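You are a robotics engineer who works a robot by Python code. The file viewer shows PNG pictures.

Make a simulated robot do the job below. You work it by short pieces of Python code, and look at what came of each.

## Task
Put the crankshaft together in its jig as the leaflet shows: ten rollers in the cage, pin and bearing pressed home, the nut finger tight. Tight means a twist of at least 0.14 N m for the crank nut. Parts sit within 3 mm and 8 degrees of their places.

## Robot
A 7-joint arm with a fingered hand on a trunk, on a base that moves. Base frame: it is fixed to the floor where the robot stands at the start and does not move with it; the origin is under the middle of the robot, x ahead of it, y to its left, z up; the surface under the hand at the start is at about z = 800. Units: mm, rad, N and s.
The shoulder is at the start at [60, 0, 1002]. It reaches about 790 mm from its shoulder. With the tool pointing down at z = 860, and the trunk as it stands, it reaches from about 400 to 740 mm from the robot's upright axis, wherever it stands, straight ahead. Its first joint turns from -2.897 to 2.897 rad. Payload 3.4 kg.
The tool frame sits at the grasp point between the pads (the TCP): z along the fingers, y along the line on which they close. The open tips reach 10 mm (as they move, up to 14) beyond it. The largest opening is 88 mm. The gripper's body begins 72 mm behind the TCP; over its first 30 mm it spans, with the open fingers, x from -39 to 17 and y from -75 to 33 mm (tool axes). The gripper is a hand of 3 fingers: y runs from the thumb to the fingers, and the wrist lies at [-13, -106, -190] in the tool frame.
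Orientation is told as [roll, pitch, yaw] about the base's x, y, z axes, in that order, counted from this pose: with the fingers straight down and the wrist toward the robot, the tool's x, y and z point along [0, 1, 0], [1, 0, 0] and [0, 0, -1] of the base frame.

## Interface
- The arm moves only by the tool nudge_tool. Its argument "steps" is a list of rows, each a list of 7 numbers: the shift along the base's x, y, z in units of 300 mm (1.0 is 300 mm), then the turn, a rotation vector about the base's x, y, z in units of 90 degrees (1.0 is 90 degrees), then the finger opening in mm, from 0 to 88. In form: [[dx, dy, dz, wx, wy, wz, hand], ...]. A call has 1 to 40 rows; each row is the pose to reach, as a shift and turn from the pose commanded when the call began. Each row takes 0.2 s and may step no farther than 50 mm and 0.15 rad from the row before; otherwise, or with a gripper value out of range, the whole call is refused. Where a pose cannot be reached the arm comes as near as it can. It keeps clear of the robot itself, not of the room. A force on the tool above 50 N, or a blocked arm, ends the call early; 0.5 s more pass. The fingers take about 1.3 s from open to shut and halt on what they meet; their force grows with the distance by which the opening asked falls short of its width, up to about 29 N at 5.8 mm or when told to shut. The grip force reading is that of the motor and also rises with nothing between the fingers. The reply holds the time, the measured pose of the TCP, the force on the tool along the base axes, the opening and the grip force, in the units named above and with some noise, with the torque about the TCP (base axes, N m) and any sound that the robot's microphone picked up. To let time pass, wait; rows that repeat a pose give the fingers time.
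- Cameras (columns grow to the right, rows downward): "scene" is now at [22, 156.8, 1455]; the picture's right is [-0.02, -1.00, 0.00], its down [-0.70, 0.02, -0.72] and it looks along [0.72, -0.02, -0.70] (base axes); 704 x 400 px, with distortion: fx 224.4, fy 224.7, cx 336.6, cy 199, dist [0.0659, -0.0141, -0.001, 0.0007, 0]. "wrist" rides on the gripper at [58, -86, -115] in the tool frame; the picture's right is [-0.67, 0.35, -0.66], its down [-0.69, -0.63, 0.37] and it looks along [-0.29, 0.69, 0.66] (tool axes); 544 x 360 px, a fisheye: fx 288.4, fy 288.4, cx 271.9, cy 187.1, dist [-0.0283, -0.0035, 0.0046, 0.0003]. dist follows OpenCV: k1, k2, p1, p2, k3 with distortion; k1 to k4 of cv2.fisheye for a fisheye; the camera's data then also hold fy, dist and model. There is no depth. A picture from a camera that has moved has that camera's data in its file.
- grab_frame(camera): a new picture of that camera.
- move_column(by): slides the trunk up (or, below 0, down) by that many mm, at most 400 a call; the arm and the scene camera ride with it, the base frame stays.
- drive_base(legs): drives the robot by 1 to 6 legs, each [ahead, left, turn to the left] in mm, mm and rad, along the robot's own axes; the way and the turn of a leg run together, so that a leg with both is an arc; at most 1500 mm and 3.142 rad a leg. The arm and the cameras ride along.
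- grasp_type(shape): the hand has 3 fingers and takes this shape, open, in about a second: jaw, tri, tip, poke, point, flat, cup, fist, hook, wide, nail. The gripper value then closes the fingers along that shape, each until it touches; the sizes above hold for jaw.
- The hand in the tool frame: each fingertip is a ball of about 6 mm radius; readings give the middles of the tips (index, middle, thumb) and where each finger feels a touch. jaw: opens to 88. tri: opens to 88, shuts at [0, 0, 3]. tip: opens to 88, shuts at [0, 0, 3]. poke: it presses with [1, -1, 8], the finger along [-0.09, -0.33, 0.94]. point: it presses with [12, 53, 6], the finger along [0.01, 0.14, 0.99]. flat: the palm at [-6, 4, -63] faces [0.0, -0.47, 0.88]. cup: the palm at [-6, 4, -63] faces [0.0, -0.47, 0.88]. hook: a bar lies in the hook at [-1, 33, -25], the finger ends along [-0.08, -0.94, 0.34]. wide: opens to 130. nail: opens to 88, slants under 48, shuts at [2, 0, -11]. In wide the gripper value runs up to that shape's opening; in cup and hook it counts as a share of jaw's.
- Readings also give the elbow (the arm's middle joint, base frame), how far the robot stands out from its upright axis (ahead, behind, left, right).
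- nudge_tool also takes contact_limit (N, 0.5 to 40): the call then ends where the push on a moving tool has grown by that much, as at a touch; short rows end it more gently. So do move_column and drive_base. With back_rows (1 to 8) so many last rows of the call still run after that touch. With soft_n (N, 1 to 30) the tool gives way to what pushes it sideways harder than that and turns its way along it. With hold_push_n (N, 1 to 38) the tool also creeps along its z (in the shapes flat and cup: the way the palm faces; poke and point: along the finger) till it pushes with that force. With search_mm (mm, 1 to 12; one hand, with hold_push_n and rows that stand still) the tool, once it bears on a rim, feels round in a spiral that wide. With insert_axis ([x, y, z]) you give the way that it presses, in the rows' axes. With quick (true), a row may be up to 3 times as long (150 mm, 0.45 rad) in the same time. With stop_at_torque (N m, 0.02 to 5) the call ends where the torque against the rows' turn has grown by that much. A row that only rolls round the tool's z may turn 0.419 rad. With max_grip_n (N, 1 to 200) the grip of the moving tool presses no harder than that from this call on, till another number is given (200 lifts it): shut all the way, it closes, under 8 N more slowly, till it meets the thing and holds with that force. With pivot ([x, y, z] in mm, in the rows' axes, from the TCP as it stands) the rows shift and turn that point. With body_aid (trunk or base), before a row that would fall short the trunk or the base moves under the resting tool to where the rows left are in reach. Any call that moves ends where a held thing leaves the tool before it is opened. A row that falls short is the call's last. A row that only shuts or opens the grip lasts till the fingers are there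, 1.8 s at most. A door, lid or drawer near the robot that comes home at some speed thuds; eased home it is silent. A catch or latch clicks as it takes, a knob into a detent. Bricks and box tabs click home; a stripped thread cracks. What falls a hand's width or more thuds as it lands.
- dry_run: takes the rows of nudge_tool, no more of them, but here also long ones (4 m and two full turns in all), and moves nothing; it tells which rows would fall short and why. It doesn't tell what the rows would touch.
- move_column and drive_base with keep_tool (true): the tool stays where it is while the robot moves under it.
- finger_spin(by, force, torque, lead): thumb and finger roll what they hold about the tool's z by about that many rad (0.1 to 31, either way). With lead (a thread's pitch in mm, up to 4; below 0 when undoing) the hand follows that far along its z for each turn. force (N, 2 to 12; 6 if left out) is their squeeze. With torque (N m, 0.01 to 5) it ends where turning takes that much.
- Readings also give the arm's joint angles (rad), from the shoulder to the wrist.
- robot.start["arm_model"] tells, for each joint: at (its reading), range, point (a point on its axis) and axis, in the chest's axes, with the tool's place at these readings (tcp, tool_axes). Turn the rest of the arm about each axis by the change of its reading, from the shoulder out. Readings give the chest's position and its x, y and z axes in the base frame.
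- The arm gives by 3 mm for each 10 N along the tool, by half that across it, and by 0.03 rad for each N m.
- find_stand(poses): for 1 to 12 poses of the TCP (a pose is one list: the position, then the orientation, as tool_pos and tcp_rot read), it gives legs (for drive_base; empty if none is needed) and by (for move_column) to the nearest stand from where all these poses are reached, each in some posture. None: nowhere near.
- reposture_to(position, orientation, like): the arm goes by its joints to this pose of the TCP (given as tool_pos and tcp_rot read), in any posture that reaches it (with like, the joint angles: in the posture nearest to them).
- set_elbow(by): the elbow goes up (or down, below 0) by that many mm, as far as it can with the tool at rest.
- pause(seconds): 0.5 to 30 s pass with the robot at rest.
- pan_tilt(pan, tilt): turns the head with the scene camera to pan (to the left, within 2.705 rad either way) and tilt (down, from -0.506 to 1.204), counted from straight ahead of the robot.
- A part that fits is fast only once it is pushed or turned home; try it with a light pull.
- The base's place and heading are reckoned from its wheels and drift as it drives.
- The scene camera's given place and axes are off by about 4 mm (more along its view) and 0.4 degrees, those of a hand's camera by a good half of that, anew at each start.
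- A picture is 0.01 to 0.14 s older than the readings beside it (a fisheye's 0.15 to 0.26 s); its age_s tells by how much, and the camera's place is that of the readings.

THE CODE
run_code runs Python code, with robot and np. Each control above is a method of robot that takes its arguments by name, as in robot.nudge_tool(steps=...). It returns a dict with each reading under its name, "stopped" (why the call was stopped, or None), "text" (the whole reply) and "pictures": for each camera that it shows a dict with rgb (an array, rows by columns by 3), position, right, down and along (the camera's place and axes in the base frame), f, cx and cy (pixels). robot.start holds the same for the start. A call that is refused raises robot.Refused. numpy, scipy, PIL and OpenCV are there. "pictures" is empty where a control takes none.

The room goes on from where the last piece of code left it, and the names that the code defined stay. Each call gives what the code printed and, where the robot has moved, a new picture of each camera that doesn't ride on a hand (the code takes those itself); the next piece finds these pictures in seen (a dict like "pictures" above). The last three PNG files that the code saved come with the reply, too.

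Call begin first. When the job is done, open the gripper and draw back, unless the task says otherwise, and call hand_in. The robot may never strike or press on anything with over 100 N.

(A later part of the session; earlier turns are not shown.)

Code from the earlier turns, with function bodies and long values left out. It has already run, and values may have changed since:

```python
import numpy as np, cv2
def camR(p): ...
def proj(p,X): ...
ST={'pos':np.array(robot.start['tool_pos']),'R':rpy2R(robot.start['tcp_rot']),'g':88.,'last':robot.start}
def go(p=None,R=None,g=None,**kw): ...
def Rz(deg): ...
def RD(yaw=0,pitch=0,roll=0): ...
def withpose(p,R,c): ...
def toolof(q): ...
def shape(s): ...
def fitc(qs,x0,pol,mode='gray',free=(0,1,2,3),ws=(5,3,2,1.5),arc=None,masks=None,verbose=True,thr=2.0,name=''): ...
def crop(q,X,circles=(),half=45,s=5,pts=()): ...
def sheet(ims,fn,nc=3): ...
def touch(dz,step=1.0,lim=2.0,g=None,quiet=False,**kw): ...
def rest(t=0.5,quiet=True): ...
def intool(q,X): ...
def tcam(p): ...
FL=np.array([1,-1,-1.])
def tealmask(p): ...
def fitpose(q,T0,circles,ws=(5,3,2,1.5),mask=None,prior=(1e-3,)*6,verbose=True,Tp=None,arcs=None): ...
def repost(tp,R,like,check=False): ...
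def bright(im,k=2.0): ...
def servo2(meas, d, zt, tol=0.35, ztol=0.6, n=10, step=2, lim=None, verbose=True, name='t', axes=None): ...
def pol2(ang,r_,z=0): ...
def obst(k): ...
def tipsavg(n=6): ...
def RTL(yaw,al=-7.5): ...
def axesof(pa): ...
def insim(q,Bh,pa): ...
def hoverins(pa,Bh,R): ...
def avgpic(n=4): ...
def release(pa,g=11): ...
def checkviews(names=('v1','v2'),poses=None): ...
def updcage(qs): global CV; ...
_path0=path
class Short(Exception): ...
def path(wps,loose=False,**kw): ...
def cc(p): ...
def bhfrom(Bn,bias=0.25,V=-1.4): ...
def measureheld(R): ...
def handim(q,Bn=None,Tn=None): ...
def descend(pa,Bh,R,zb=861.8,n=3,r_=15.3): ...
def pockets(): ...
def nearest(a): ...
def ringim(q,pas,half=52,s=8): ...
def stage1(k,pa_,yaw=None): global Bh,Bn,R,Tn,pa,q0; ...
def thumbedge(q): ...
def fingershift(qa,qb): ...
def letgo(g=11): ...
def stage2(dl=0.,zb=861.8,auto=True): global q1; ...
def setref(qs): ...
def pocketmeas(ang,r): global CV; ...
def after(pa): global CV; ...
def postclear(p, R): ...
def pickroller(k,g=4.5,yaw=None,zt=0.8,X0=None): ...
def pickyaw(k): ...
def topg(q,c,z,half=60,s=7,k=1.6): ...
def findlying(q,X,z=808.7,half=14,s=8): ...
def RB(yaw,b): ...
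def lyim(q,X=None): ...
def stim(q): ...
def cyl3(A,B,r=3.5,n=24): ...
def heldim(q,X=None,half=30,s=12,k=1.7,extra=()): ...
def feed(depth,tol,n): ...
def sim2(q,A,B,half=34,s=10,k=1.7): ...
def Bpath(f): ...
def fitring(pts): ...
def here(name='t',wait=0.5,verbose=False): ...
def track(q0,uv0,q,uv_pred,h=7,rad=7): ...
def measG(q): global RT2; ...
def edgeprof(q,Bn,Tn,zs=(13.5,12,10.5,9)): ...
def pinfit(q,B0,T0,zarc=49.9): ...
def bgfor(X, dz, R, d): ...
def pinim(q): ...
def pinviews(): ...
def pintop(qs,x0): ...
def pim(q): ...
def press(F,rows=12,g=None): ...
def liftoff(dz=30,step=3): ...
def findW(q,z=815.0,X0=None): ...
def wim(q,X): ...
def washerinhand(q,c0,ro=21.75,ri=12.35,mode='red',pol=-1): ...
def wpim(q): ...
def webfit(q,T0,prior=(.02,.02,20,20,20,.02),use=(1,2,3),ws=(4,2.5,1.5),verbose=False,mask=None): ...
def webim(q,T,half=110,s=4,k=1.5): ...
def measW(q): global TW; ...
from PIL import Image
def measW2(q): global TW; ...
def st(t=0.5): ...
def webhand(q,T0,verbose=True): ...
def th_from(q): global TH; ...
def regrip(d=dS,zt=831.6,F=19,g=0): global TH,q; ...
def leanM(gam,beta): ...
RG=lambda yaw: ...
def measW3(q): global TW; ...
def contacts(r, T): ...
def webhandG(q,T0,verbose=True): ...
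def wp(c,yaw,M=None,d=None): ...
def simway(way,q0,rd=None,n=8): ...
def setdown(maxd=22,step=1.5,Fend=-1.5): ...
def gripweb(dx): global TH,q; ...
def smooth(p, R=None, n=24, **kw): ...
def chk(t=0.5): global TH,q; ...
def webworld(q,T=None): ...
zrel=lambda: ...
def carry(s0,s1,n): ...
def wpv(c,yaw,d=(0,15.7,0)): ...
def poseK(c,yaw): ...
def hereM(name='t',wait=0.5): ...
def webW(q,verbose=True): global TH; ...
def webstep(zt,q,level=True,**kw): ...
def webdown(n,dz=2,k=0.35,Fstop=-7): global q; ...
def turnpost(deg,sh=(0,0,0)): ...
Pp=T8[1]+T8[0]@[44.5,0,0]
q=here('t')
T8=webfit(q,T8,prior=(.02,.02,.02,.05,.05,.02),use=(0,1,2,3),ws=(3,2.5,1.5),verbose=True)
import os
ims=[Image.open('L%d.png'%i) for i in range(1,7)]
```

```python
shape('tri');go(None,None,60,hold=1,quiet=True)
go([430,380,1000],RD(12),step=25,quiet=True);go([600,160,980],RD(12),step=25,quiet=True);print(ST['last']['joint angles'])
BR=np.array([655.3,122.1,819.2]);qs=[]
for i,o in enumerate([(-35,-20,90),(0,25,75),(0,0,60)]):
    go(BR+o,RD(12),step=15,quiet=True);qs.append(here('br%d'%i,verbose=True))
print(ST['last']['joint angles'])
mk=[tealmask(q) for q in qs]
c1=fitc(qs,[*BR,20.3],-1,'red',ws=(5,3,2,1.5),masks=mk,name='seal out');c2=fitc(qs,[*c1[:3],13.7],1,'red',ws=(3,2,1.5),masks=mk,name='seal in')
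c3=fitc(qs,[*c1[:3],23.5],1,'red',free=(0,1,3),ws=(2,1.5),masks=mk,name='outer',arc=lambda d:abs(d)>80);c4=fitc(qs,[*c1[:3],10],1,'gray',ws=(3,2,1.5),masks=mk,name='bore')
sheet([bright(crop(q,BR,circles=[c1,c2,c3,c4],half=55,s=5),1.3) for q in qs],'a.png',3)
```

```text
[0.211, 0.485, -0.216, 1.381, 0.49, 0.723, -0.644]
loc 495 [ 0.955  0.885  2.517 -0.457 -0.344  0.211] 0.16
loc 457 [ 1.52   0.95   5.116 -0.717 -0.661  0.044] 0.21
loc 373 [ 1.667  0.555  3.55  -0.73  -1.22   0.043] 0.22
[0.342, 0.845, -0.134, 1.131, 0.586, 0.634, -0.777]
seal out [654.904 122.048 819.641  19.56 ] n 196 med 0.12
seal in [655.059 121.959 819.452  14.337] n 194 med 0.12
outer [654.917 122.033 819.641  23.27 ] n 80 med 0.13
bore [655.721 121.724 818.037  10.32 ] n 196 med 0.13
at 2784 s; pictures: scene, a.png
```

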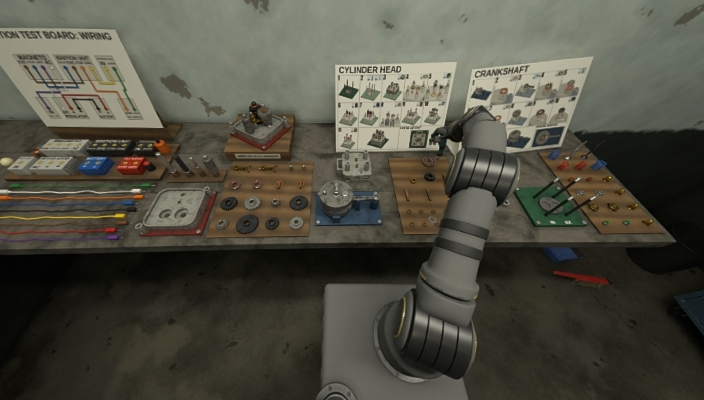

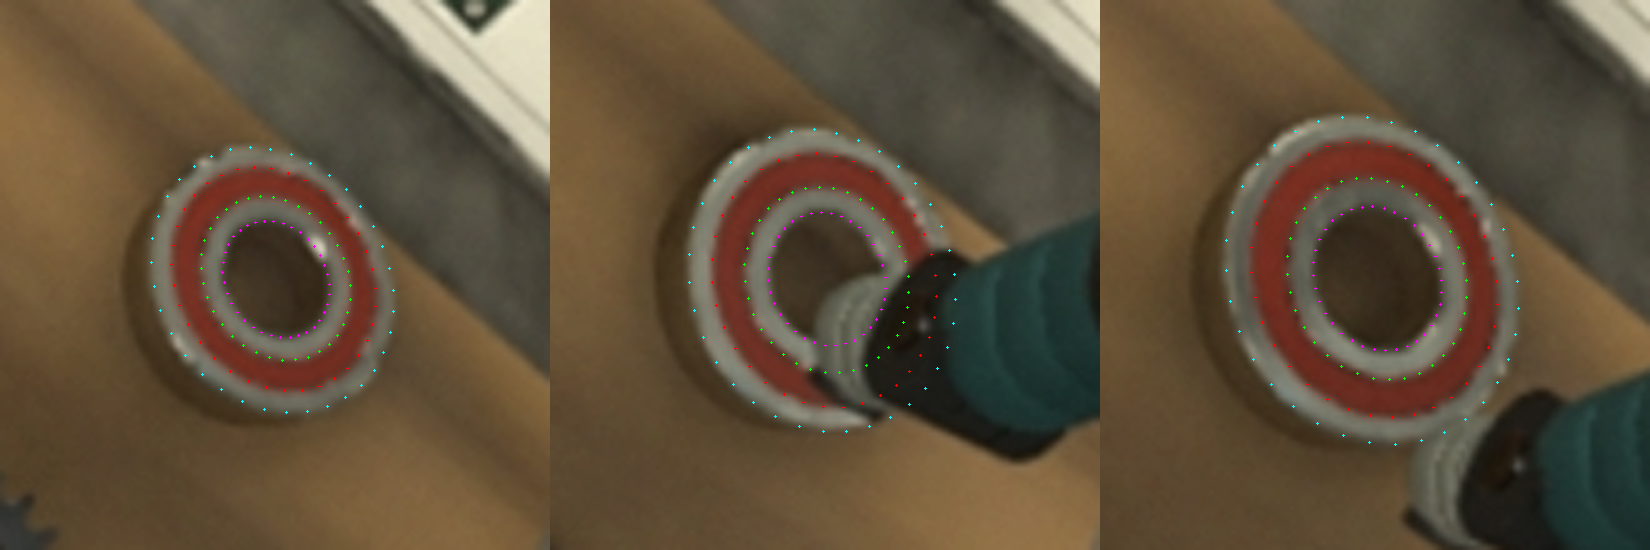

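```python
BC=[(0,0,0,19.55,-1,'red',3),(0,0,0,14.3,1,'red',3)]
BR=np.array([655.0,122.0,819.4])
def measB(q):
    global BR
    T,o=fitpose(q,(np.eye(3),BR),BC,mask=tealmask(q),ws=(4,2.5,1.5),prior=(.02,.02,20,20,20,20),verbose=False);BR=np.r_[T[1][:2],819.4];return BR
dB=np.array([-0.2,0.5,0])
go(None,None,60,hold=1,quiet=True)
q,X,e,ok=servo2(measB,dB,836,tol=1.0,ztol=1.5,n=3,step=6,lim=3)
q,X,e,ok=servo2(measB,dB,817,tol=0.8,ztol=0.8,n=5,step=3,lim=3);r=st();ims=[bright(crop(q,BR,circles=[(*BR,19.55)],half=70,s=5),1.3)]
def bearhand(q,T0=None):
    T0=(np.eye(3),np.array([-0.2,0.5,-2.4])*FL) if T0 is None else T0
    T,o=fitpose(tcam(q),T0,BC,mask=tealmask(q),ws=(4,2.5,1.5),prior=(0.02,0.02,0.05,0.03,0.03,20),verbose=False)
    print('in tool',(T[1]*FL).round(2),'tilt',np.degrees(T[0][:2,2]).round(2));return T
def pim2(q,T,circles,half=70,s=5,k=1.3):
    o=withpose(q,T[0].T@camR(q),T[0].T@(q['position']-T[1]));return bright(crop(o,[0,0,0],[c[:4] for c in circles],half=half,s=s),k)
if ok or np.linalg.norm(e)<1.5:
    go(None,None,30,hold=3,max_grip_n=12,quiet=True);st()
    go(ST['pos']+[0,0,25],step=2,quiet=True);st();q=here('t');TB=bearhand(q);ims.append(pim2(tcam(q),TB,BC))
sheet(ims,'a.png',2)
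```

```text
err [  1.75   0.55 -41.9 ];  err [-0.39  1.2  -1.73];  err [ 0.11 -0.98 -0.36]; ok
  err [  0.02  -0.87 -19.38];  err [ 0.69 -0.45 -0.36];  err [-0.77 -0.84 -0.21];  err [-1.13  0.03 -0.51];  err [-0.26  1.07  1.38];  err [-0.06 -0.    0.7 ]; ok
F [-0.25, 0.34, 0.2] tq [0.0, 0.0, -0.02] gap 60.8 grip 0.0 [[7.5, 36.3, 3.9], [-6.6, 36.0, 2.1], [-1.0, -35.9, 3.2]] None
F [0.26, -0.1, -0.29] tq [-0.03, 0.0, 0.0] gap 40.6 grip 12.0 [[7.5, 26.6, 3.1], [-7.8, 26.3, 2.7], [-0.1, -27.2, 2.6]] [[6.2, 22.8, 2.6], [-6.1, 23.7, 3.7], [-0.1, -22.5, 1.9]]
F [-0.06, -0.24, -1.43] tq [0.04, -0.04, 0.01] gap 40.6 grip 12.1 [[7.5, 26.6, 3.1], [-7.8, 26.3, 2.7], [-0.1, -27.2, 2.6]] [[5.3, 22.8, 2.8], [-6.5, 23.3, 3.3], [-1.0, -22.6, 2.3]]
in tool [-0.21 -0.1  -3.11] tilt [0.76 0.15]
at 2803 s; pictures: scene, a.png
```

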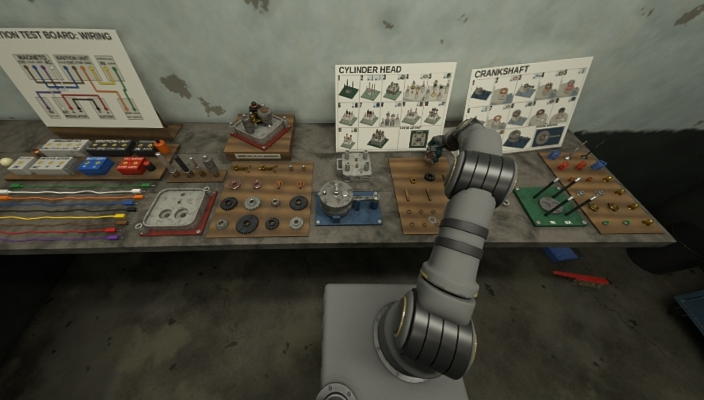

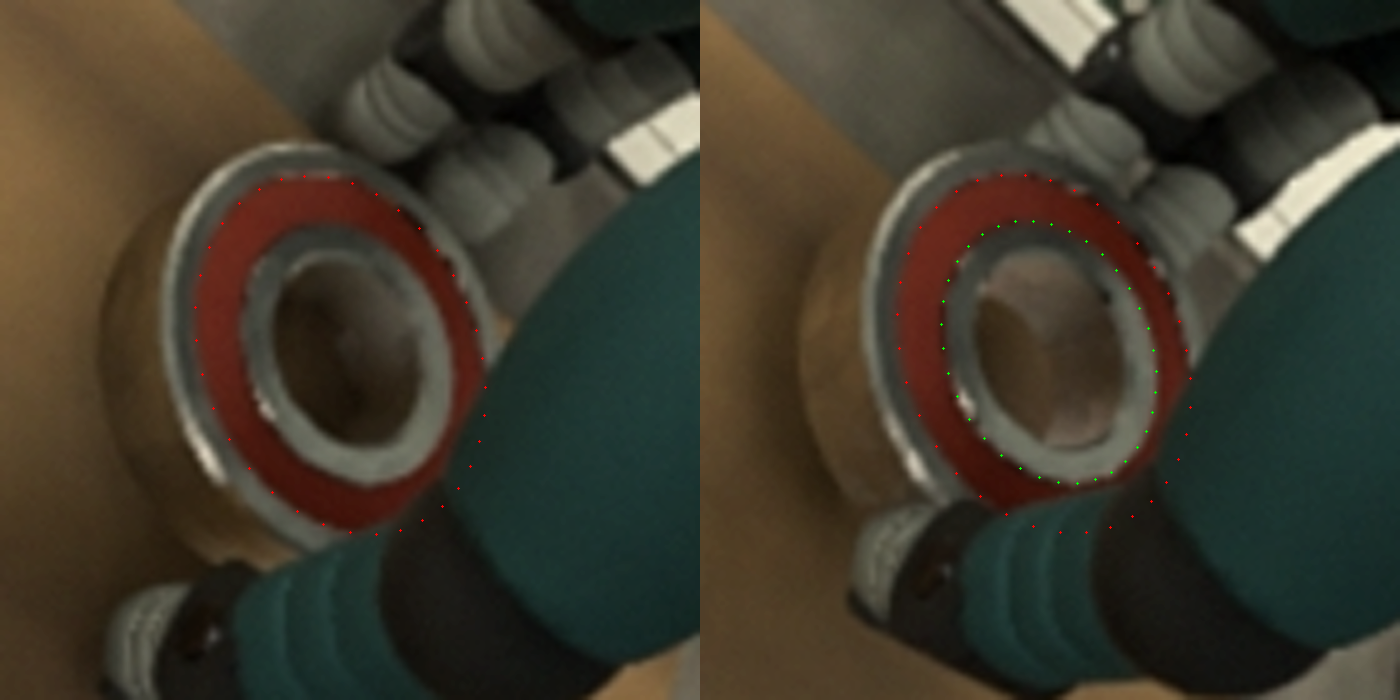

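```python
RJ=RD(30)
path([([640,125,960],None,None),([480,300,985],RD(25),None),([400,400,975],RJ,None)],step=18,astep=0.06,quiet=True);print(ST['last']['joint angles'])
def measJ(q,verbose=False):
    global T8
    T8=webfit(q,T8,prior=(.02,.02,.5,.15,.15,.02),use=(0,1,2,3),ws=(3,2.5,1.5),verbose=verbose,mask=np.maximum(tealmask(q),partmask(q)))
    return T8[1]+T8[0]@[0,0,18]
PM={'r':24.5,'z':(-3,11)}
def partmask(q):
    m=np.zeros((360,544),np.uint8);th=np.linspace(0,2*np.pi,24)
    P=np.vstack([np.c_[PM['r']*np.cos(th),PM['r']*np.sin(th),np.full(24,z)] for z in PM['z']])*FL
    cv2.fillConvexPoly(m,cv2.convexHull(proj(tcam(q),P).astype(np.int32)),1);return m
ims=[]
for p in([400,400,975],[345,415,965],[375,423.5,965]):
    go(p,RJ,step=10,quiet=True);q=here('t');print(measJ(q,True));ims.append(webim(q,T8,s=3,half=95,k=1.2))
TB=bearhand(q,TB);print(ST['last']['joint angles'])
sheet(ims,'a.png',3)
```

```text
[-0.187, -0.087, 0.091, 2.119, 0.051, 0.464, -0.059]
pose t [374.655 423.511 888.655] rot deg [  0.819   0.087 -76.382] [58, 72, 51, 72] 0.12
[374.527 423.308 906.653]
pose t [374.6   423.853 888.956] rot deg [  0.696   0.978 -76.424] [41, 0, 61, 0] 0.13
[374.699 423.518 906.953]
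pose t [374.428 423.975 889.323] rot deg [  0.016  -0.151 -76.637] [42, 59, 51, 0] 0.18
[374.391 423.999 907.323]
in tool [-0.25 -0.01 -2.96] tilt [0.59 0.16]
[-0.183, -0.117, 0.192, 2.176, -0.059, 0.436, 0.126]
at 2814 s; pictures: scene, a.png
```

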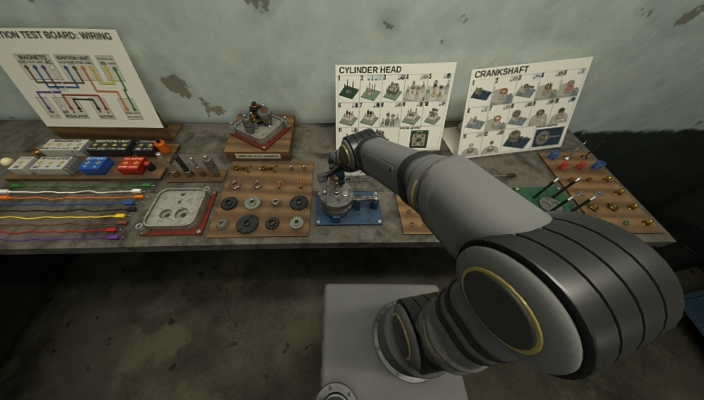

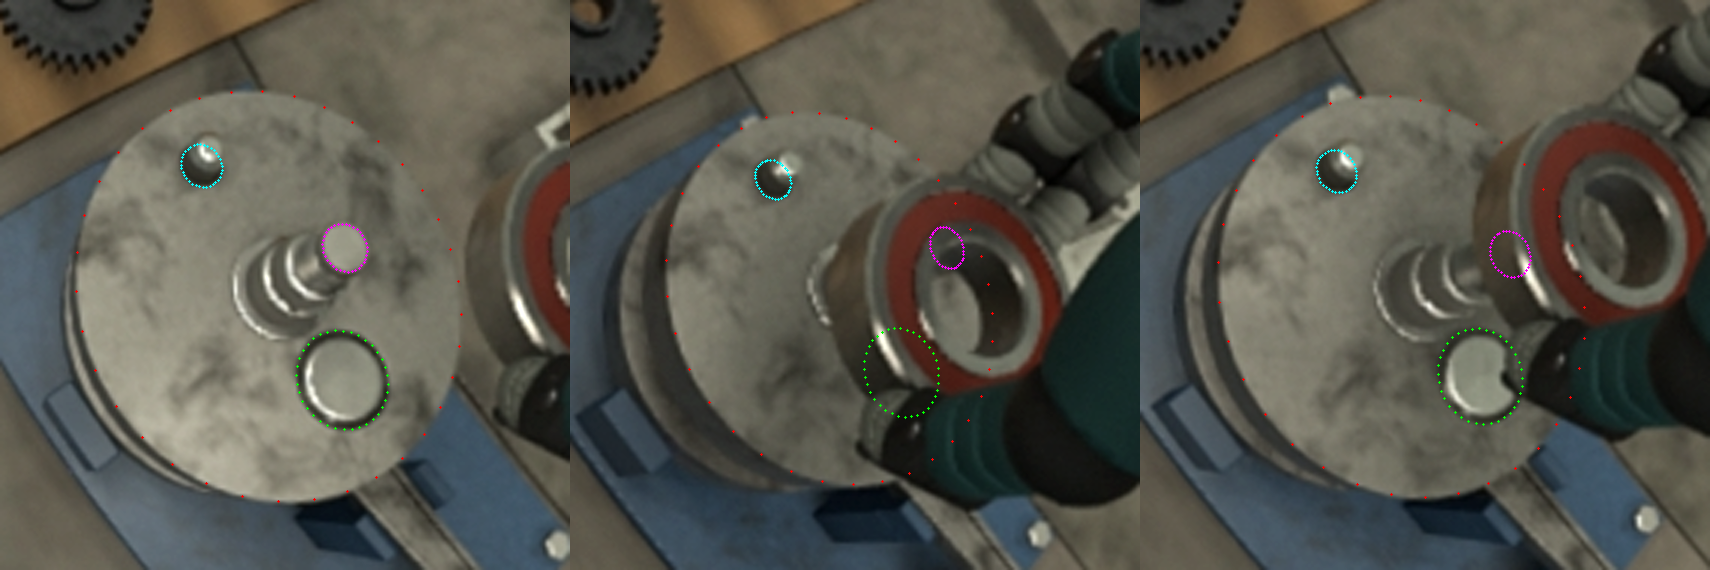

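```python
SH=np.array([374.5,423.6,905.0]);T8ref=(Rz(-76.5),np.array([374.5,423.6,889.0]))
def measS(q):
    T=webfit(q,T8ref,prior=(.3,.3,5,5,5,.3),use=(0,1,2),ws=(2.5,1.5),mask=np.maximum(tealmask(q),partmask(q)));return np.r_[T[1][:2],905.]
dBh=TB[1]*FL+[0,0,14];ims=[]
for zt,tol in((948,1.0),(933,0.6),(921,0.4)):
    q,X,e,ok=servo2(measS,dBh,zt,tol=tol,ztol=1.0,n=5,step=2,lim=2.5);print(X.round(2));ims.append(bright(crop(q,toolof(q)[0],half=70,s=4),1.3))
    if not ok and np.linalg.norm(e)>1.2:break
st();TB=bearhand(q,TB);sheet(ims,'a.png',3)
```

```text
err [  1.05   3.32 -18.41];  err [-0.59 -0.87  1.85];  err [ 0.21  0.06 -0.25]; ok
[374.8  423.67 905.  ]
  err [  0.27   0.02 -15.43];  err [-0.01 -0.36  0.37]; ok
[374.82 423.92 905.  ]
  err [  0.01  -0.37 -12.13];  err [-0.27  1.02  0.78];  err [-0.77  0.04  0.08];  err [ 0.84 -0.29 -0.75];  err [-0.08 -0.12  0.5 ]; ok
[374.56 423.6  905.  ]
F [0.14, -0.11, -0.61] tq [-0.01, 0.05, 0.02] gap 39.1 grip 11.6 [[7.5, 26.6, 3.1], [-7.9, 26.3, 4.1], [-0.5, -27.3, 2.6]] [[5.4, 22.7, 2.5], [-6.1, 22.4, 3.9], [0.2, -22.8, 3.3]]
in tool [-0.59  0.18 -2.33] tilt [-0.89  0.25]
at 2829 s; pictures: scene, a.png
```

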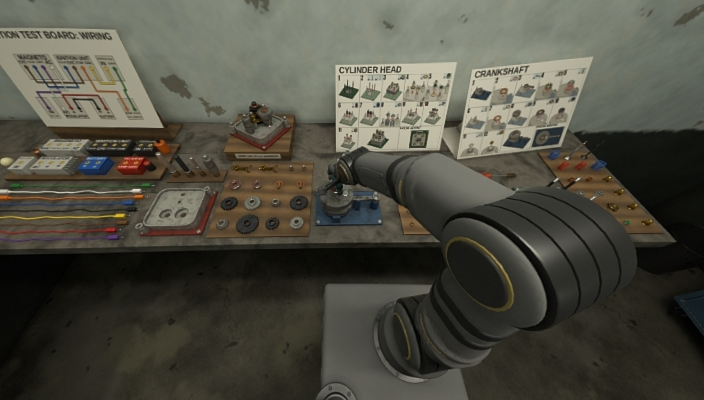

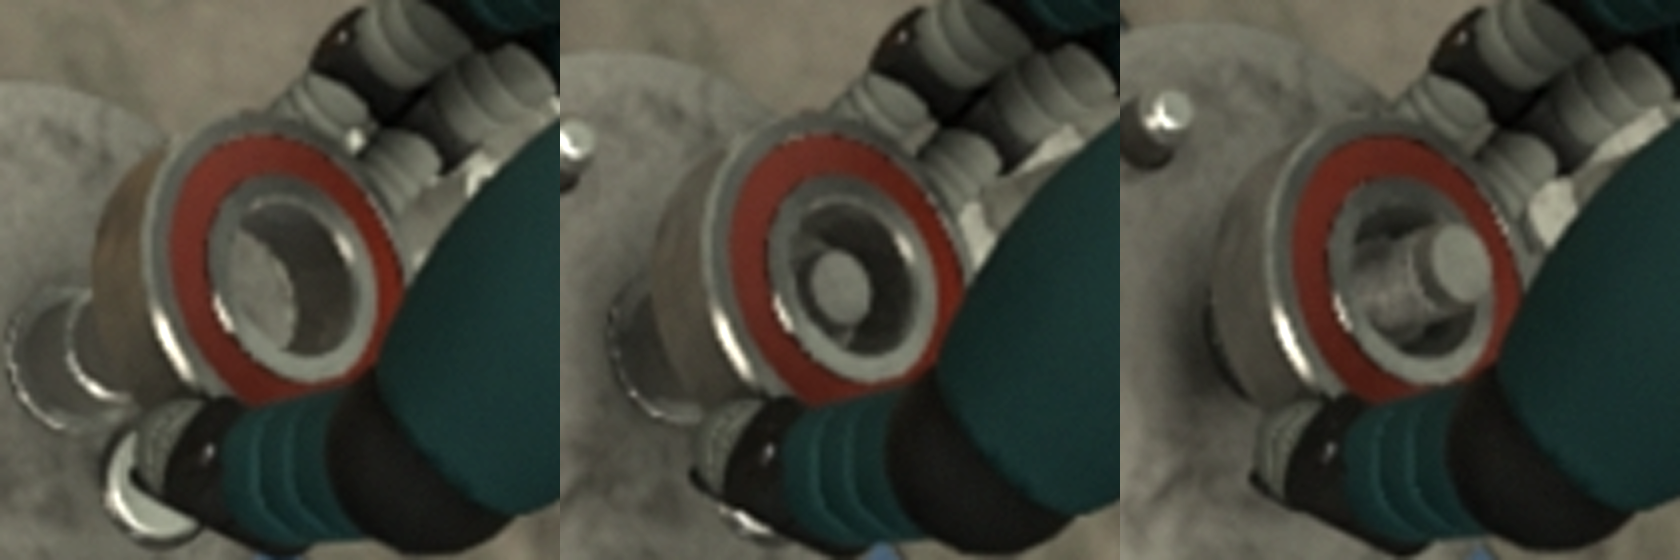

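```python
def bearW(q,T0):
    T,o=fitpose(q,T0,BC,mask=tealmask(q),ws=(4,2.5,1.5),prior=(.02,.02,.02,.03,.03,20),verbose=False);print('bearing',T[1].round(2),'tilt',np.degrees(T[0][:2,2]).round(2));return T
t,Rm=toolof(q);TBW=(np.eye(3),t+Rm@(TB[1]*FL))
for i in range(9):
    r=touch(2,step=0.5,lim=4,quiet=True);r2=st();q=here('t');t,Rm=toolof(q);print(' tcp',t.round(1),r.get('heard'))
    TBW=bearW(q,(TBW[0],TBW[1]-[0,0,1]))
    if r['stopped'] or r2['mean force'][2]>2.5 or r2['finger_gap']<33 or t[2]<903:break
sheet([pim2(q,TBW,BC)],'a.png',1)
```

```text
F [0.03, 0.33, -0.87] tq [0.02, 0.03, -0.01] gap 38.1 grip 11.8 [[7.5, 26.6, 3.1], [-7.9, 26.3, 4.1], [0.7, -27.1, 3.1]] [[6.6, 23.1, 3.7], [-6.2, 21.8, 3.5], [1.2, -23.5, 3.2]]
 tcp [374.6 423.9 919.4] None
bearing [374.42 423.9  921.78] tilt [-0.23 -1.14]
F [-0.56, -0.04, -0.58] tq [-0.02, 0.0, 0.01] gap 38.4 grip 11.6 [[7.5, 26.6, 3.1], [-7.9, 26.3, 4.1], [0.8, -26.7, 2.9]] [[6.5, 22.6, 2.5], [-6.0, 22.5, 3.6], [-0.6, -22.7, 3.1]]
 tcp [374.5 423.8 916.9] None
bearing [374.82 423.52 919.14] tilt [-0.27 -0.94]
F [-0.28, 0.14, -1.38] tq [-0.05, -0.01, 0.0] gap 38.4 grip 12.0 [[7.5, 26.6, 3.1], [-7.9, 26.3, 4.1], [0.8, -26.7, 2.9]] [[5.6, 22.6, 3.1], [-6.2, 23.7, 4.3], [-0.2, -23.2, 3.0]]
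 tcp [373.4 424.5 916.2] None
bearing [373.52 424.24 918.58] tilt [-0.04 -0.97]
F [-0.21, -1.32, 1.38] tq [-0.01, -0.02, 0.01] gap 38.5 grip 11.7 [[7.5, 26.6, 3.1], [-7.9, 26.3, 4.1], [0.8, -26.7, 2.9]] [[5.2, 22.2, 3.1], [-5.9, 22.8, 3.4], [-0.1, -23.6, 2.2]]
 tcp [374.7 424.7 913.9] None
bearing [374.89 424.52 916.02] tilt [-2.63  2.76]
F [0.84, -0.43, -0.38] tq [0.0, -0.02, 0.02] gap 38.5 grip 12.1 [[7.5, 26.6, 3.1], [-7.9, 26.4, 3.2], [-1.3, -27.4, 2.6]] [[6.3, 21.6, 3.2], [-7.4, 22.5, 3.8], [-0.6, -23.0, 3.0]]
 tcp [374.4 424.4 911.3] None
bearing [375.16 423.9  913.13] tilt [-1.8   0.83]
F [0.56, -0.22, -0.59] tq [0.01, 0.0, -0.01] gap 39.1 grip 11.7 [[7.5, 26.6, 3.1], [-7.9, 26.4, 3.2], [0.4, -27.2, 2.5]] [[6.5, 22.6, 2.8], [-6.6, 22.3, 4.1], [-0.1, -22.9, 2.5]]
 tcp [374.6 424.7 909.5] None
bearing [374.58 424.5  911.85] tilt [-1.24  0.38]
F [0.61, -0.24, -0.61] tq [-0.01, 0.02, 0.02] gap 39.1 grip 12.0 [[7.5, 26.6, 3.1], [-7.9, 26.4, 3.2], [0.4, -27.2, 2.5]] [[6.3, 23.3, 3.1], [-6.9, 22.1, 3.5], [-1.0, -22.9, 4.1]]
 tcp [374.9 424.3 907.2] None
bearing [375.29 423.94 909.26] tilt [-1.26  0.08]
F [0.57, -0.6, -0.56] tq [0.01, 0.0, -0.02] gap 38.8 grip 12.4 [[7.5, 26.6, 3.1], [-7.9, 26.4, 3.2], [-1.4, -26.4, 3.0]] [[5.8, 21.6, 3.4], [-6.9, 22.8, 4.2], [-1.5, -23.1, 3.0]]
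 tcp [374.8 424.8 904.8] None
bearing [375.   424.38 907.11] tilt [-0.47 -0.25]
F [1.56, -1.45, -0.19] tq [0.01, 0.0, 0.0] gap 38.7 grip 12.1 [[7.5, 26.6, 3.1], [-7.9, 26.4, 3.2], [0.1, -26.6, 2.6]] [[6.7, 22.7, 3.3], [-7.3, 22.1, 3.2], [-0.2, -23.2, 2.5]]
 tcp [374.3 424.6 902.4] None
bearing [374.7  424.05 904.68] tilt [-0.7  -0.33]
at 2849 s; pictures: scene, a.png
```

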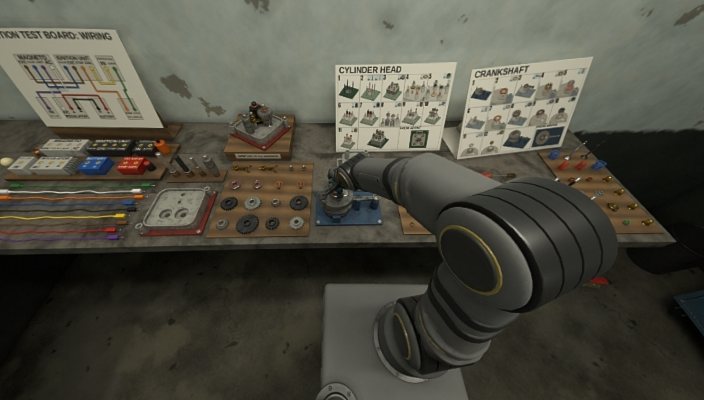

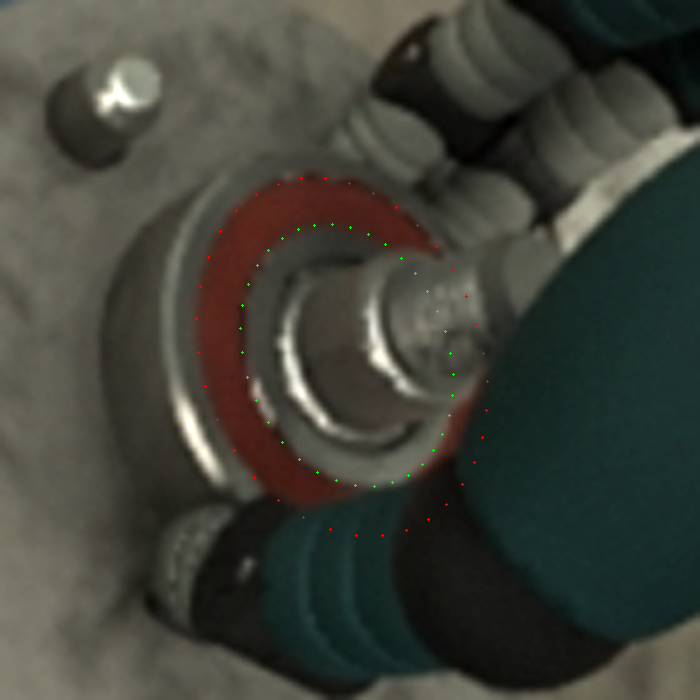

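```python
r=touch(1.5,step=0.5,lim=4,quiet=True);st();print(r.get('heard'))
r=go(None,None,58,hold=1,quiet=True);print(r.get('heard'))
go(ST['pos']+[0,0,20],step=3,quiet=True)
q=here('t');TBW=bearW(q,TBW);ims=[pim2(q,TBW,BC)]
go(None,None,23,hold=2,quiet=True);st()
q,X,e,ok=servo2(lambda q:SH,np.array([0,0.3,0]),918,tol=0.8,ztol=1.0,n=4,step=2,lim=3);st()
ims.append(pim2(q,TBW,BC));sheet(ims,'a.png',2)
```

```text
F [1.22, -0.03, -0.23] tq [0.0, -0.01, 0.05] gap 38.9 grip 12.0 [[7.5, 26.6, 3.1], [-7.9, 26.4, 3.2], [0.1, -26.6, 2.6]] [[6.2, 22.7, 2.7], [-6.6, 22.5, 4.4], [-0.5, -22.4, 3.1]]
None
None
bearing [374.18 423.31 904.71] tilt [-0.43 -0.46]
F [-0.22, 0.06, 0.02] tq [-0.02, 0.02, 0.0] gap 22.7 grip 0.1 [[7.3, 17.3, 2.6], [-7.3, 17.3, 3.0], [-0.1, -17.9, 3.5]] None
  err [ 0.43 -1.12 -3.74];  err [-0.08 -0.85 -0.47];  err [0.06 0.31 0.77]; ok
F [0.21, 0.49, 0.04] tq [0.03, 0.01, 0.0] gap 22.7 grip 0.1 [[7.3, 17.3, 2.6], [-7.3, 17.3, 3.0], [-0.1, -17.9, 3.5]] None
at 2860 s; pictures: scene, a.png
```

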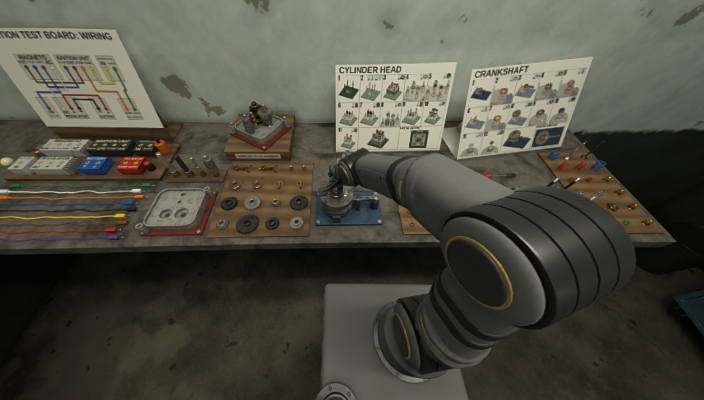

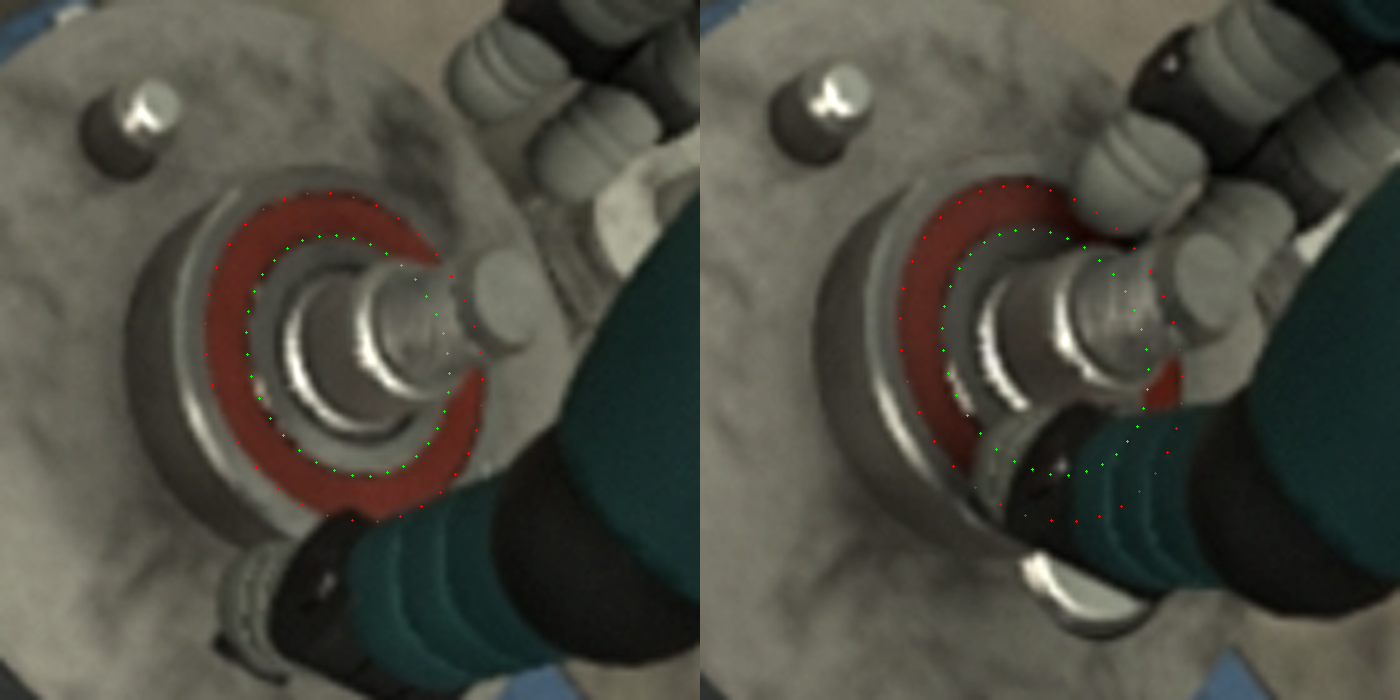

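```python
def heard(r):return {k:v for k,v in r.items() if k in('heard','sound') or 'stops' in k and False}
def presspos(Fmax=34,n=26,step=1.0):
    global q
    for i in range(n):
        r=_path0([(ST['pos']+[0,0,-step],None,None)],step=0.5,quiet=True);r2=rest(0.5);f=r2['mean force']
        print(i,r2['tool_pos'],f,r2['ft_torque'],r2['fingertips'][0],r2['fingertips'][2],heard(r),heard(r2))
        if r['stopped'] or f[2]>Fmax or np.hypot(f[0],f[1])>12:break
        if heard(r) or heard(r2):return True
    return False
h=presspos(34);q=here('t');TBW=bearW(q,TBW);sheet([pim2(q,TBW,BC)],'a.png',1)
```

```text
0 [372.4, 425.7, 914.8] [-0.06, 0.0, 0.17] [0.02, -0.01, -0.03] [7.3, 17.3, 2.6] [-0.1, -17.9, 3.5] {} {}
1 [372.5, 425.9, 914.5] [-0.31, -0.17, 0.83] [0.0, 0.01, 0.02] [7.3, 17.3, 2.6] [-0.1, -17.9, 3.5] {} {}
2 [373.8, 427.2, 915.7] [0.27, 0.62, 0.57] [0.0, -0.02, 0.0] [7.5, 17.9, 3.2] [0.3, -17.5, 1.2] {} {}
3 [372.6, 427.2, 914.3] [0.29, -0.03, 2.21] [-0.01, -0.01, -0.01] [6.6, 14.0, 1.2] [0.4, -12.4, 0.7] {} {}
4 [373.3, 426.0, 915.6] [-0.47, -0.73, 6.93] [0.0, 0.02, -0.01] [7.4, 16.7, 2.7] [-0.2, -17.1, 2.2] {'heard': 'snap'} {}
bearing [374.13 423.7  905.32] tilt [-0.22 -0.6 ]
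at 2867 s; pictures: scene, a.png
```

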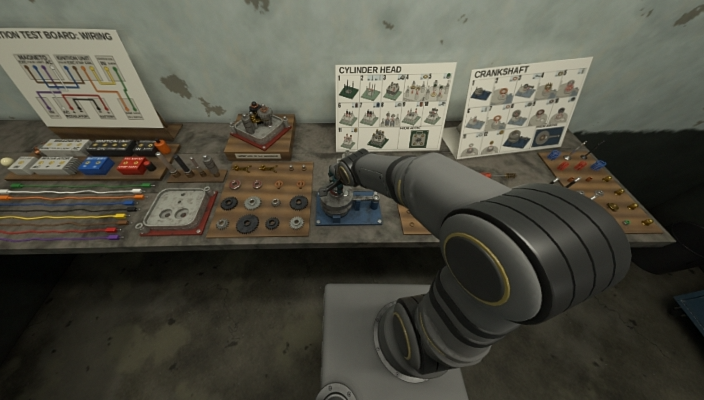

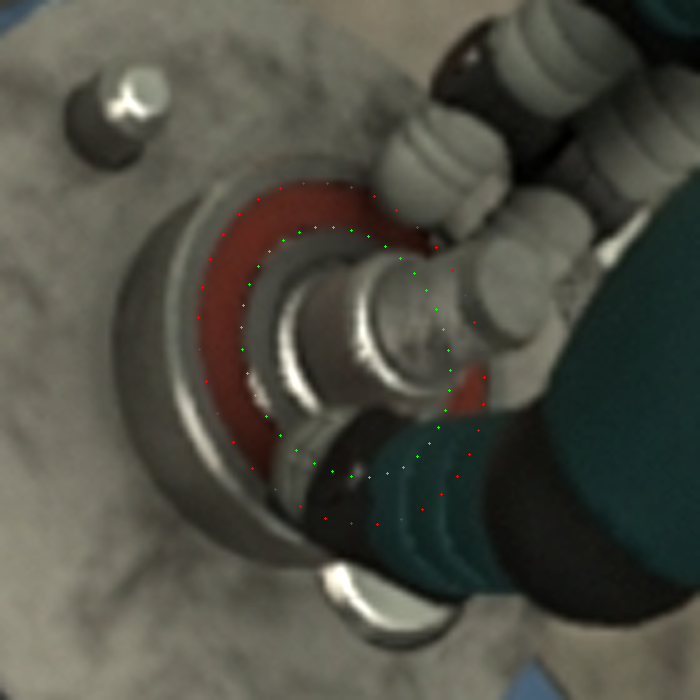

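```python
h=presspos(20,n=10,step=1.0)
liftoff(45,step=3);go(None,RJ,50,quiet=True)
ims=[]
for p in([380,410,965],[350,425,970]):
    go(p,RJ,step=10,quiet=True);q=here('t');TBW=bearW(q,TBW);T=webfit(q,T8ref,prior=(.02,.02,.02,.15,.15,.02),use=(0,3),ws=(2.5,1.5),verbose=True);ims.append(pim2(q,TBW,BC,half=90,s=4))
sheet(ims,'a.png',2)
```

```text
0 [373.9, 425.7, 915.0] [-0.91, -0.81, 9.84] [0.01, 0.09, 0.02] [7.8, 17.4, 3.2] [-0.5, -19.0, 2.7] {} {}
1 [373.1, 427.2, 915.4] [-0.05, 0.31, 10.36] [0.08, -0.06, 0.05] [6.7, 16.4, 2.3] [0.5, -15.4, 1.6] {} {}
2 [372.9, 427.0, 915.3] [0.91, -0.13, 12.28] [0.05, 0.06, -0.04] [6.7, 16.4, 2.3] [0.4, -15.1, 1.8] {} {}
3 [372.9, 426.7, 915.3] [0.26, -1.43, 13.58] [0.19, -0.16, -0.08] [6.6, 16.7, 4.2] [-0.9, -24.2, 4.1] {} {}
4 [372.2, 426.7, 915.5] [-3.69, -2.71, 16.3] [0.15, -0.01, -0.01] [8.7, 18.4, 2.6] [0.5, -18.7, 3.0] {} {}
5 [371.8, 427.4, 914.5] [-3.99, -3.8, 18.8] [0.08, -0.06, -0.04] [7.4, 18.0, 2.4] [0.8, -18.9, 2.8] {} {}
6 [371.8, 427.5, 914.5] [-3.66, -4.08, 20.01] [0.2, -0.05, -0.04] [7.4, 18.0, 2.4] [0.8, -18.9, 2.8] {} {}
after lift [374.1, 426.4, 949.3] [-0.09, -0.08, 0.27]
bearing [375.23 423.51 904.84] tilt [-0.49 -0.76]
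pose t [375.101 423.598 889.071] rot deg [  0.662  -0.056 -76.571] [54, 64] 0.11
bearing [375.53 423.59 904.37] tilt [-0.31 -0.8 ]
pose t [375.491 423.753 888.279] rot deg [  0.821  -0.13  -76.136] [54, 72] 0.11
at 2885 s; pictures: scene, a.png
```

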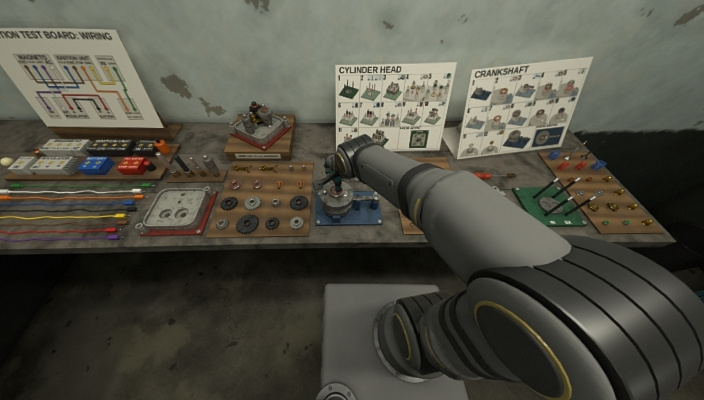

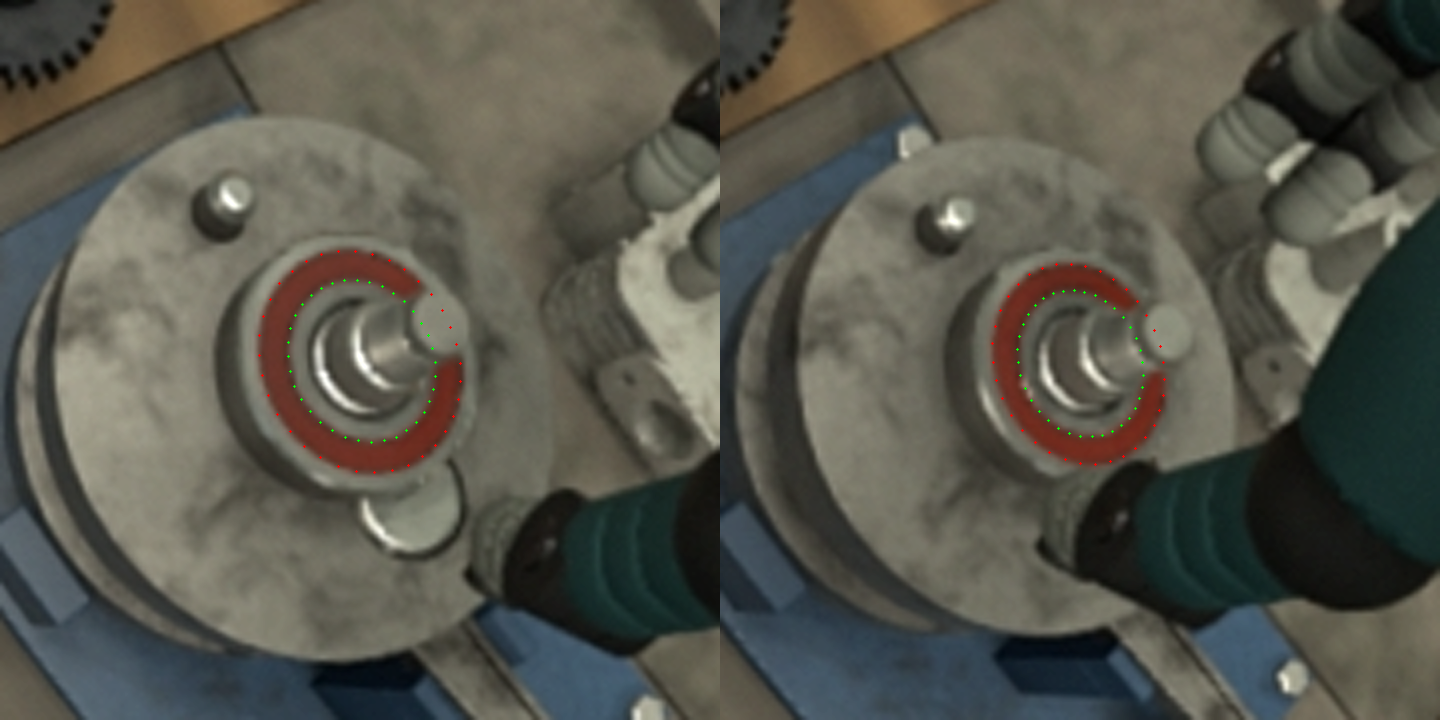

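```python
go([430,380,1000],RD(20),step=25,quiet=True);go([540,160,960],RD(12),step=25,quiet=True);print(ST['last']['joint angles'])
GE=np.array([578.5,118.8,817.3]);qs=[]
for i,o in enumerate([(35,-10,70),(0,-30,60),(0,0,55)]):
    go(GE+o,RD(12),step=15,quiet=True);qs.append(here('ge%d'%i,verbose=True))
print(ST['last']['joint angles'])
mk=[tealmask(q) for q in qs]
c1=fitc(qs,[*GE,8.6],0,'gray',ws=(3,2,1.5),masks=mk,name='bore',thr=1.0)
sheet([bright(crop(q,GE,circles=[c1,(*c1[:3],19)],half=50,s=5),2.2) for q in qs]+[cv2.resize(topg(q,GE[:2],817.3,half=25,s=10,k=2.5),(500,500)) for q in qs],'a.png',3)
```

```text
[0.284, 0.269, -0.112, 1.744, 0.478, 0.572, -0.714]
loc 422 [ 1.539 -0.634  2.018 -0.875 -0.933  0.427] 0.2
loc 345 [ 0.313 -1.227  1.222 -1.429 -1.25   0.909] 0.18
loc 409 [ 0.866 -0.039  3.029 -0.757 -0.907  0.267] 0.19
[0.464, 0.569, 0.007, 1.604, 0.635, 0.452, -0.963]
bore [578.06  118.927 818.353   8.665] n 213 med 0.13
at 2895 s; pictures: scene, a.png
```

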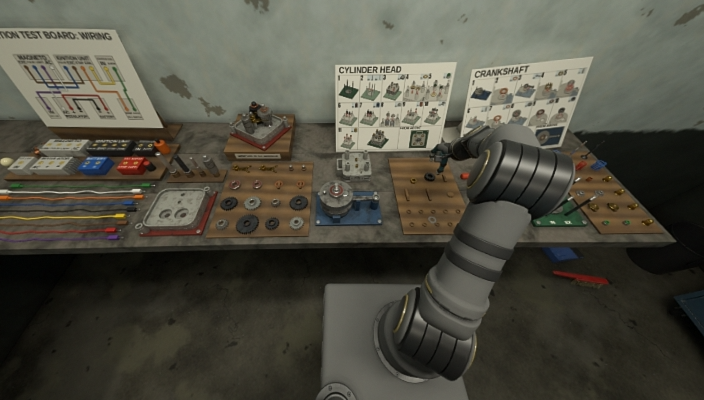

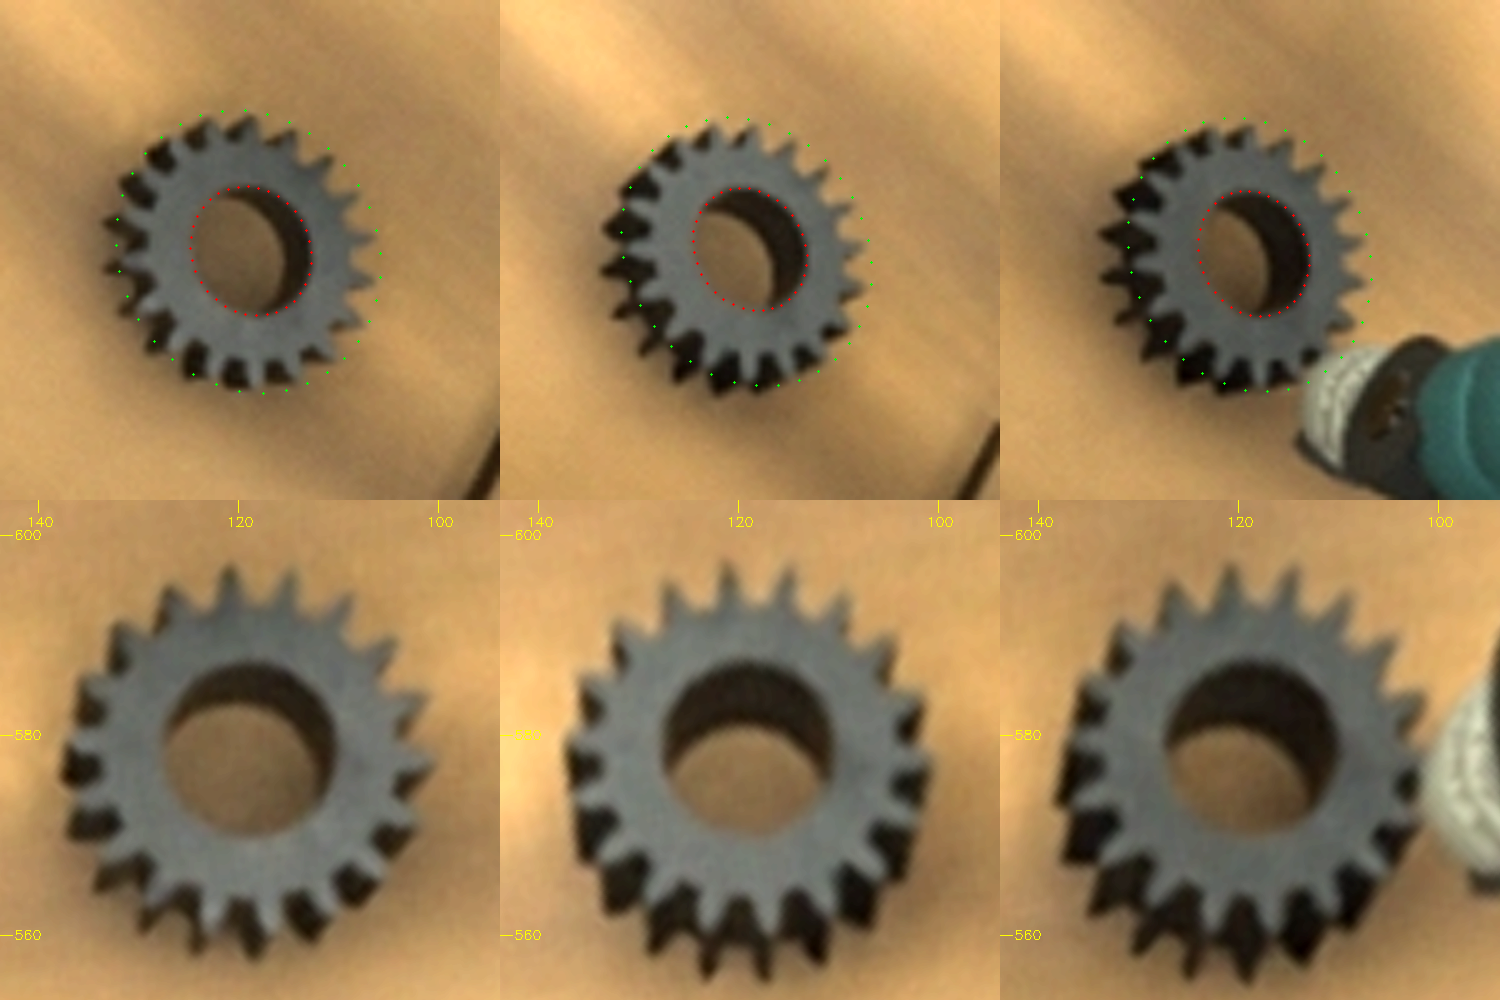

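```python
GC=[(0,0,0,8.65,1,'blue',1.5)]
GE=np.array([578.7,118.8,817.3])
def measGe(q):
    global GE
    x=fitc([q],[*GE,8.65],0,'gray',free=(0,1),ws=(3,2,1.5),masks=[tealmask(q)],thr=1.5,verbose=False);GE=x[:3];return GE
go(None,None,50,hold=1,quiet=True);dGe=np.array([-0.2,0.2,0])
q,X,e,ok=servo2(measGe,dGe,834,tol=1.0,ztol=1.5,n=3,step=6,lim=3)
q,X,e,ok=servo2(measGe,dGe,816.5,tol=0.8,ztol=0.7,n=6,step=3,lim=3);r=st();ims=[bright(crop(q,GE,circles=[(*GE,8.65)],half=60,s=5),2)];print(GE,intool(q,GE));g_in=intool(q,GE)
def gearhand(q,c0):
    x=fitc([tcam(q)],[*(np.array(c0)*FL),8.65],0,'gray',free=(0,1),ws=(3,2,1.5),masks=[tealmask(q)],thr=1.5,verbose=False)
    y=fitc([tcam(q)],x,0,'gray',free=(0,1,2),ws=(2,1.5),masks=[tealmask(q)],thr=1.5,verbose=False)
    print('in tool',(x[:3]*FL).round(2),'free z',(y[:3]*FL).round(2));return x[:3]*FL
if ok or np.linalg.norm(e)<1.5:
    go(None,None,20,hold=3,max_grip_n=9,quiet=True);st();q=here('t');measGe(q);g_in=intool(q,GE);print(g_in)
    go(ST['pos']+[0,0,25],step=2,quiet=True);st();q=here('t');g_in=gearhand(q,g_in);ims.append(bright(crop(tcam(q),g_in*FL,circles=[(*(g_in*FL),8.65),(*(g_in*FL),18.5),(*((g_in+[0,0,12])*FL),8.65)],half=60,s=5),2))
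sheet(ims,'a.png',2)
```

```text
err [  0.33   0.02 -38.74];  err [ 0.35 -1.17 -1.  ];  err [ 0.11 -0.2  -0.49]; ok
  err [  0.33  -0.32 -18.33];  err [0.32 0.83 0.86];  err [0.49 0.84 0.44];  err [-0.32  0.26  0.35]; ok
F [-0.04, 0.27, 0.76] tq [0.04, -0.02, -0.01] gap 48.6 grip 0.2 [[7.9, 29.8, 3.9], [-7.4, 30.6, 2.8], [0.0, -32.0, 1.9]] [None, [-10.0, 30.7, 10.3], None]
[578.778 118.732 817.3  ] [ 0.114 -0.055 -1.152]
F [-0.01, -0.37, 0.3] tq [0.02, -0.02, 0.0] gap 32.6 grip 9.2 [[8.1, 21.8, 2.8], [-6.6, 22.0, 3.5], [-0.7, -22.6, 1.2]] [[5.6, 17.8, 3.1], [-6.3, 17.9, 3.3], [-0.4, -18.8, 1.7]]
[-0.114  0.703 -1.381]
F [-0.57, 0.13, -0.85] tq [0.03, -0.04, 0.0] gap 32.6 grip 8.9 [[8.1, 21.8, 2.8], [-6.6, 22.0, 3.5], [-0.7, -22.6, 1.2]] [[5.7, 18.1, 3.4], [-6.0, 18.2, 3.2], [-0.5, -17.4, 1.8]]
in tool [-0.01  0.63 -1.38] free z [ 0.62 -0.42 -2.7 ]
at 2912 s; pictures: scene, a.png
```

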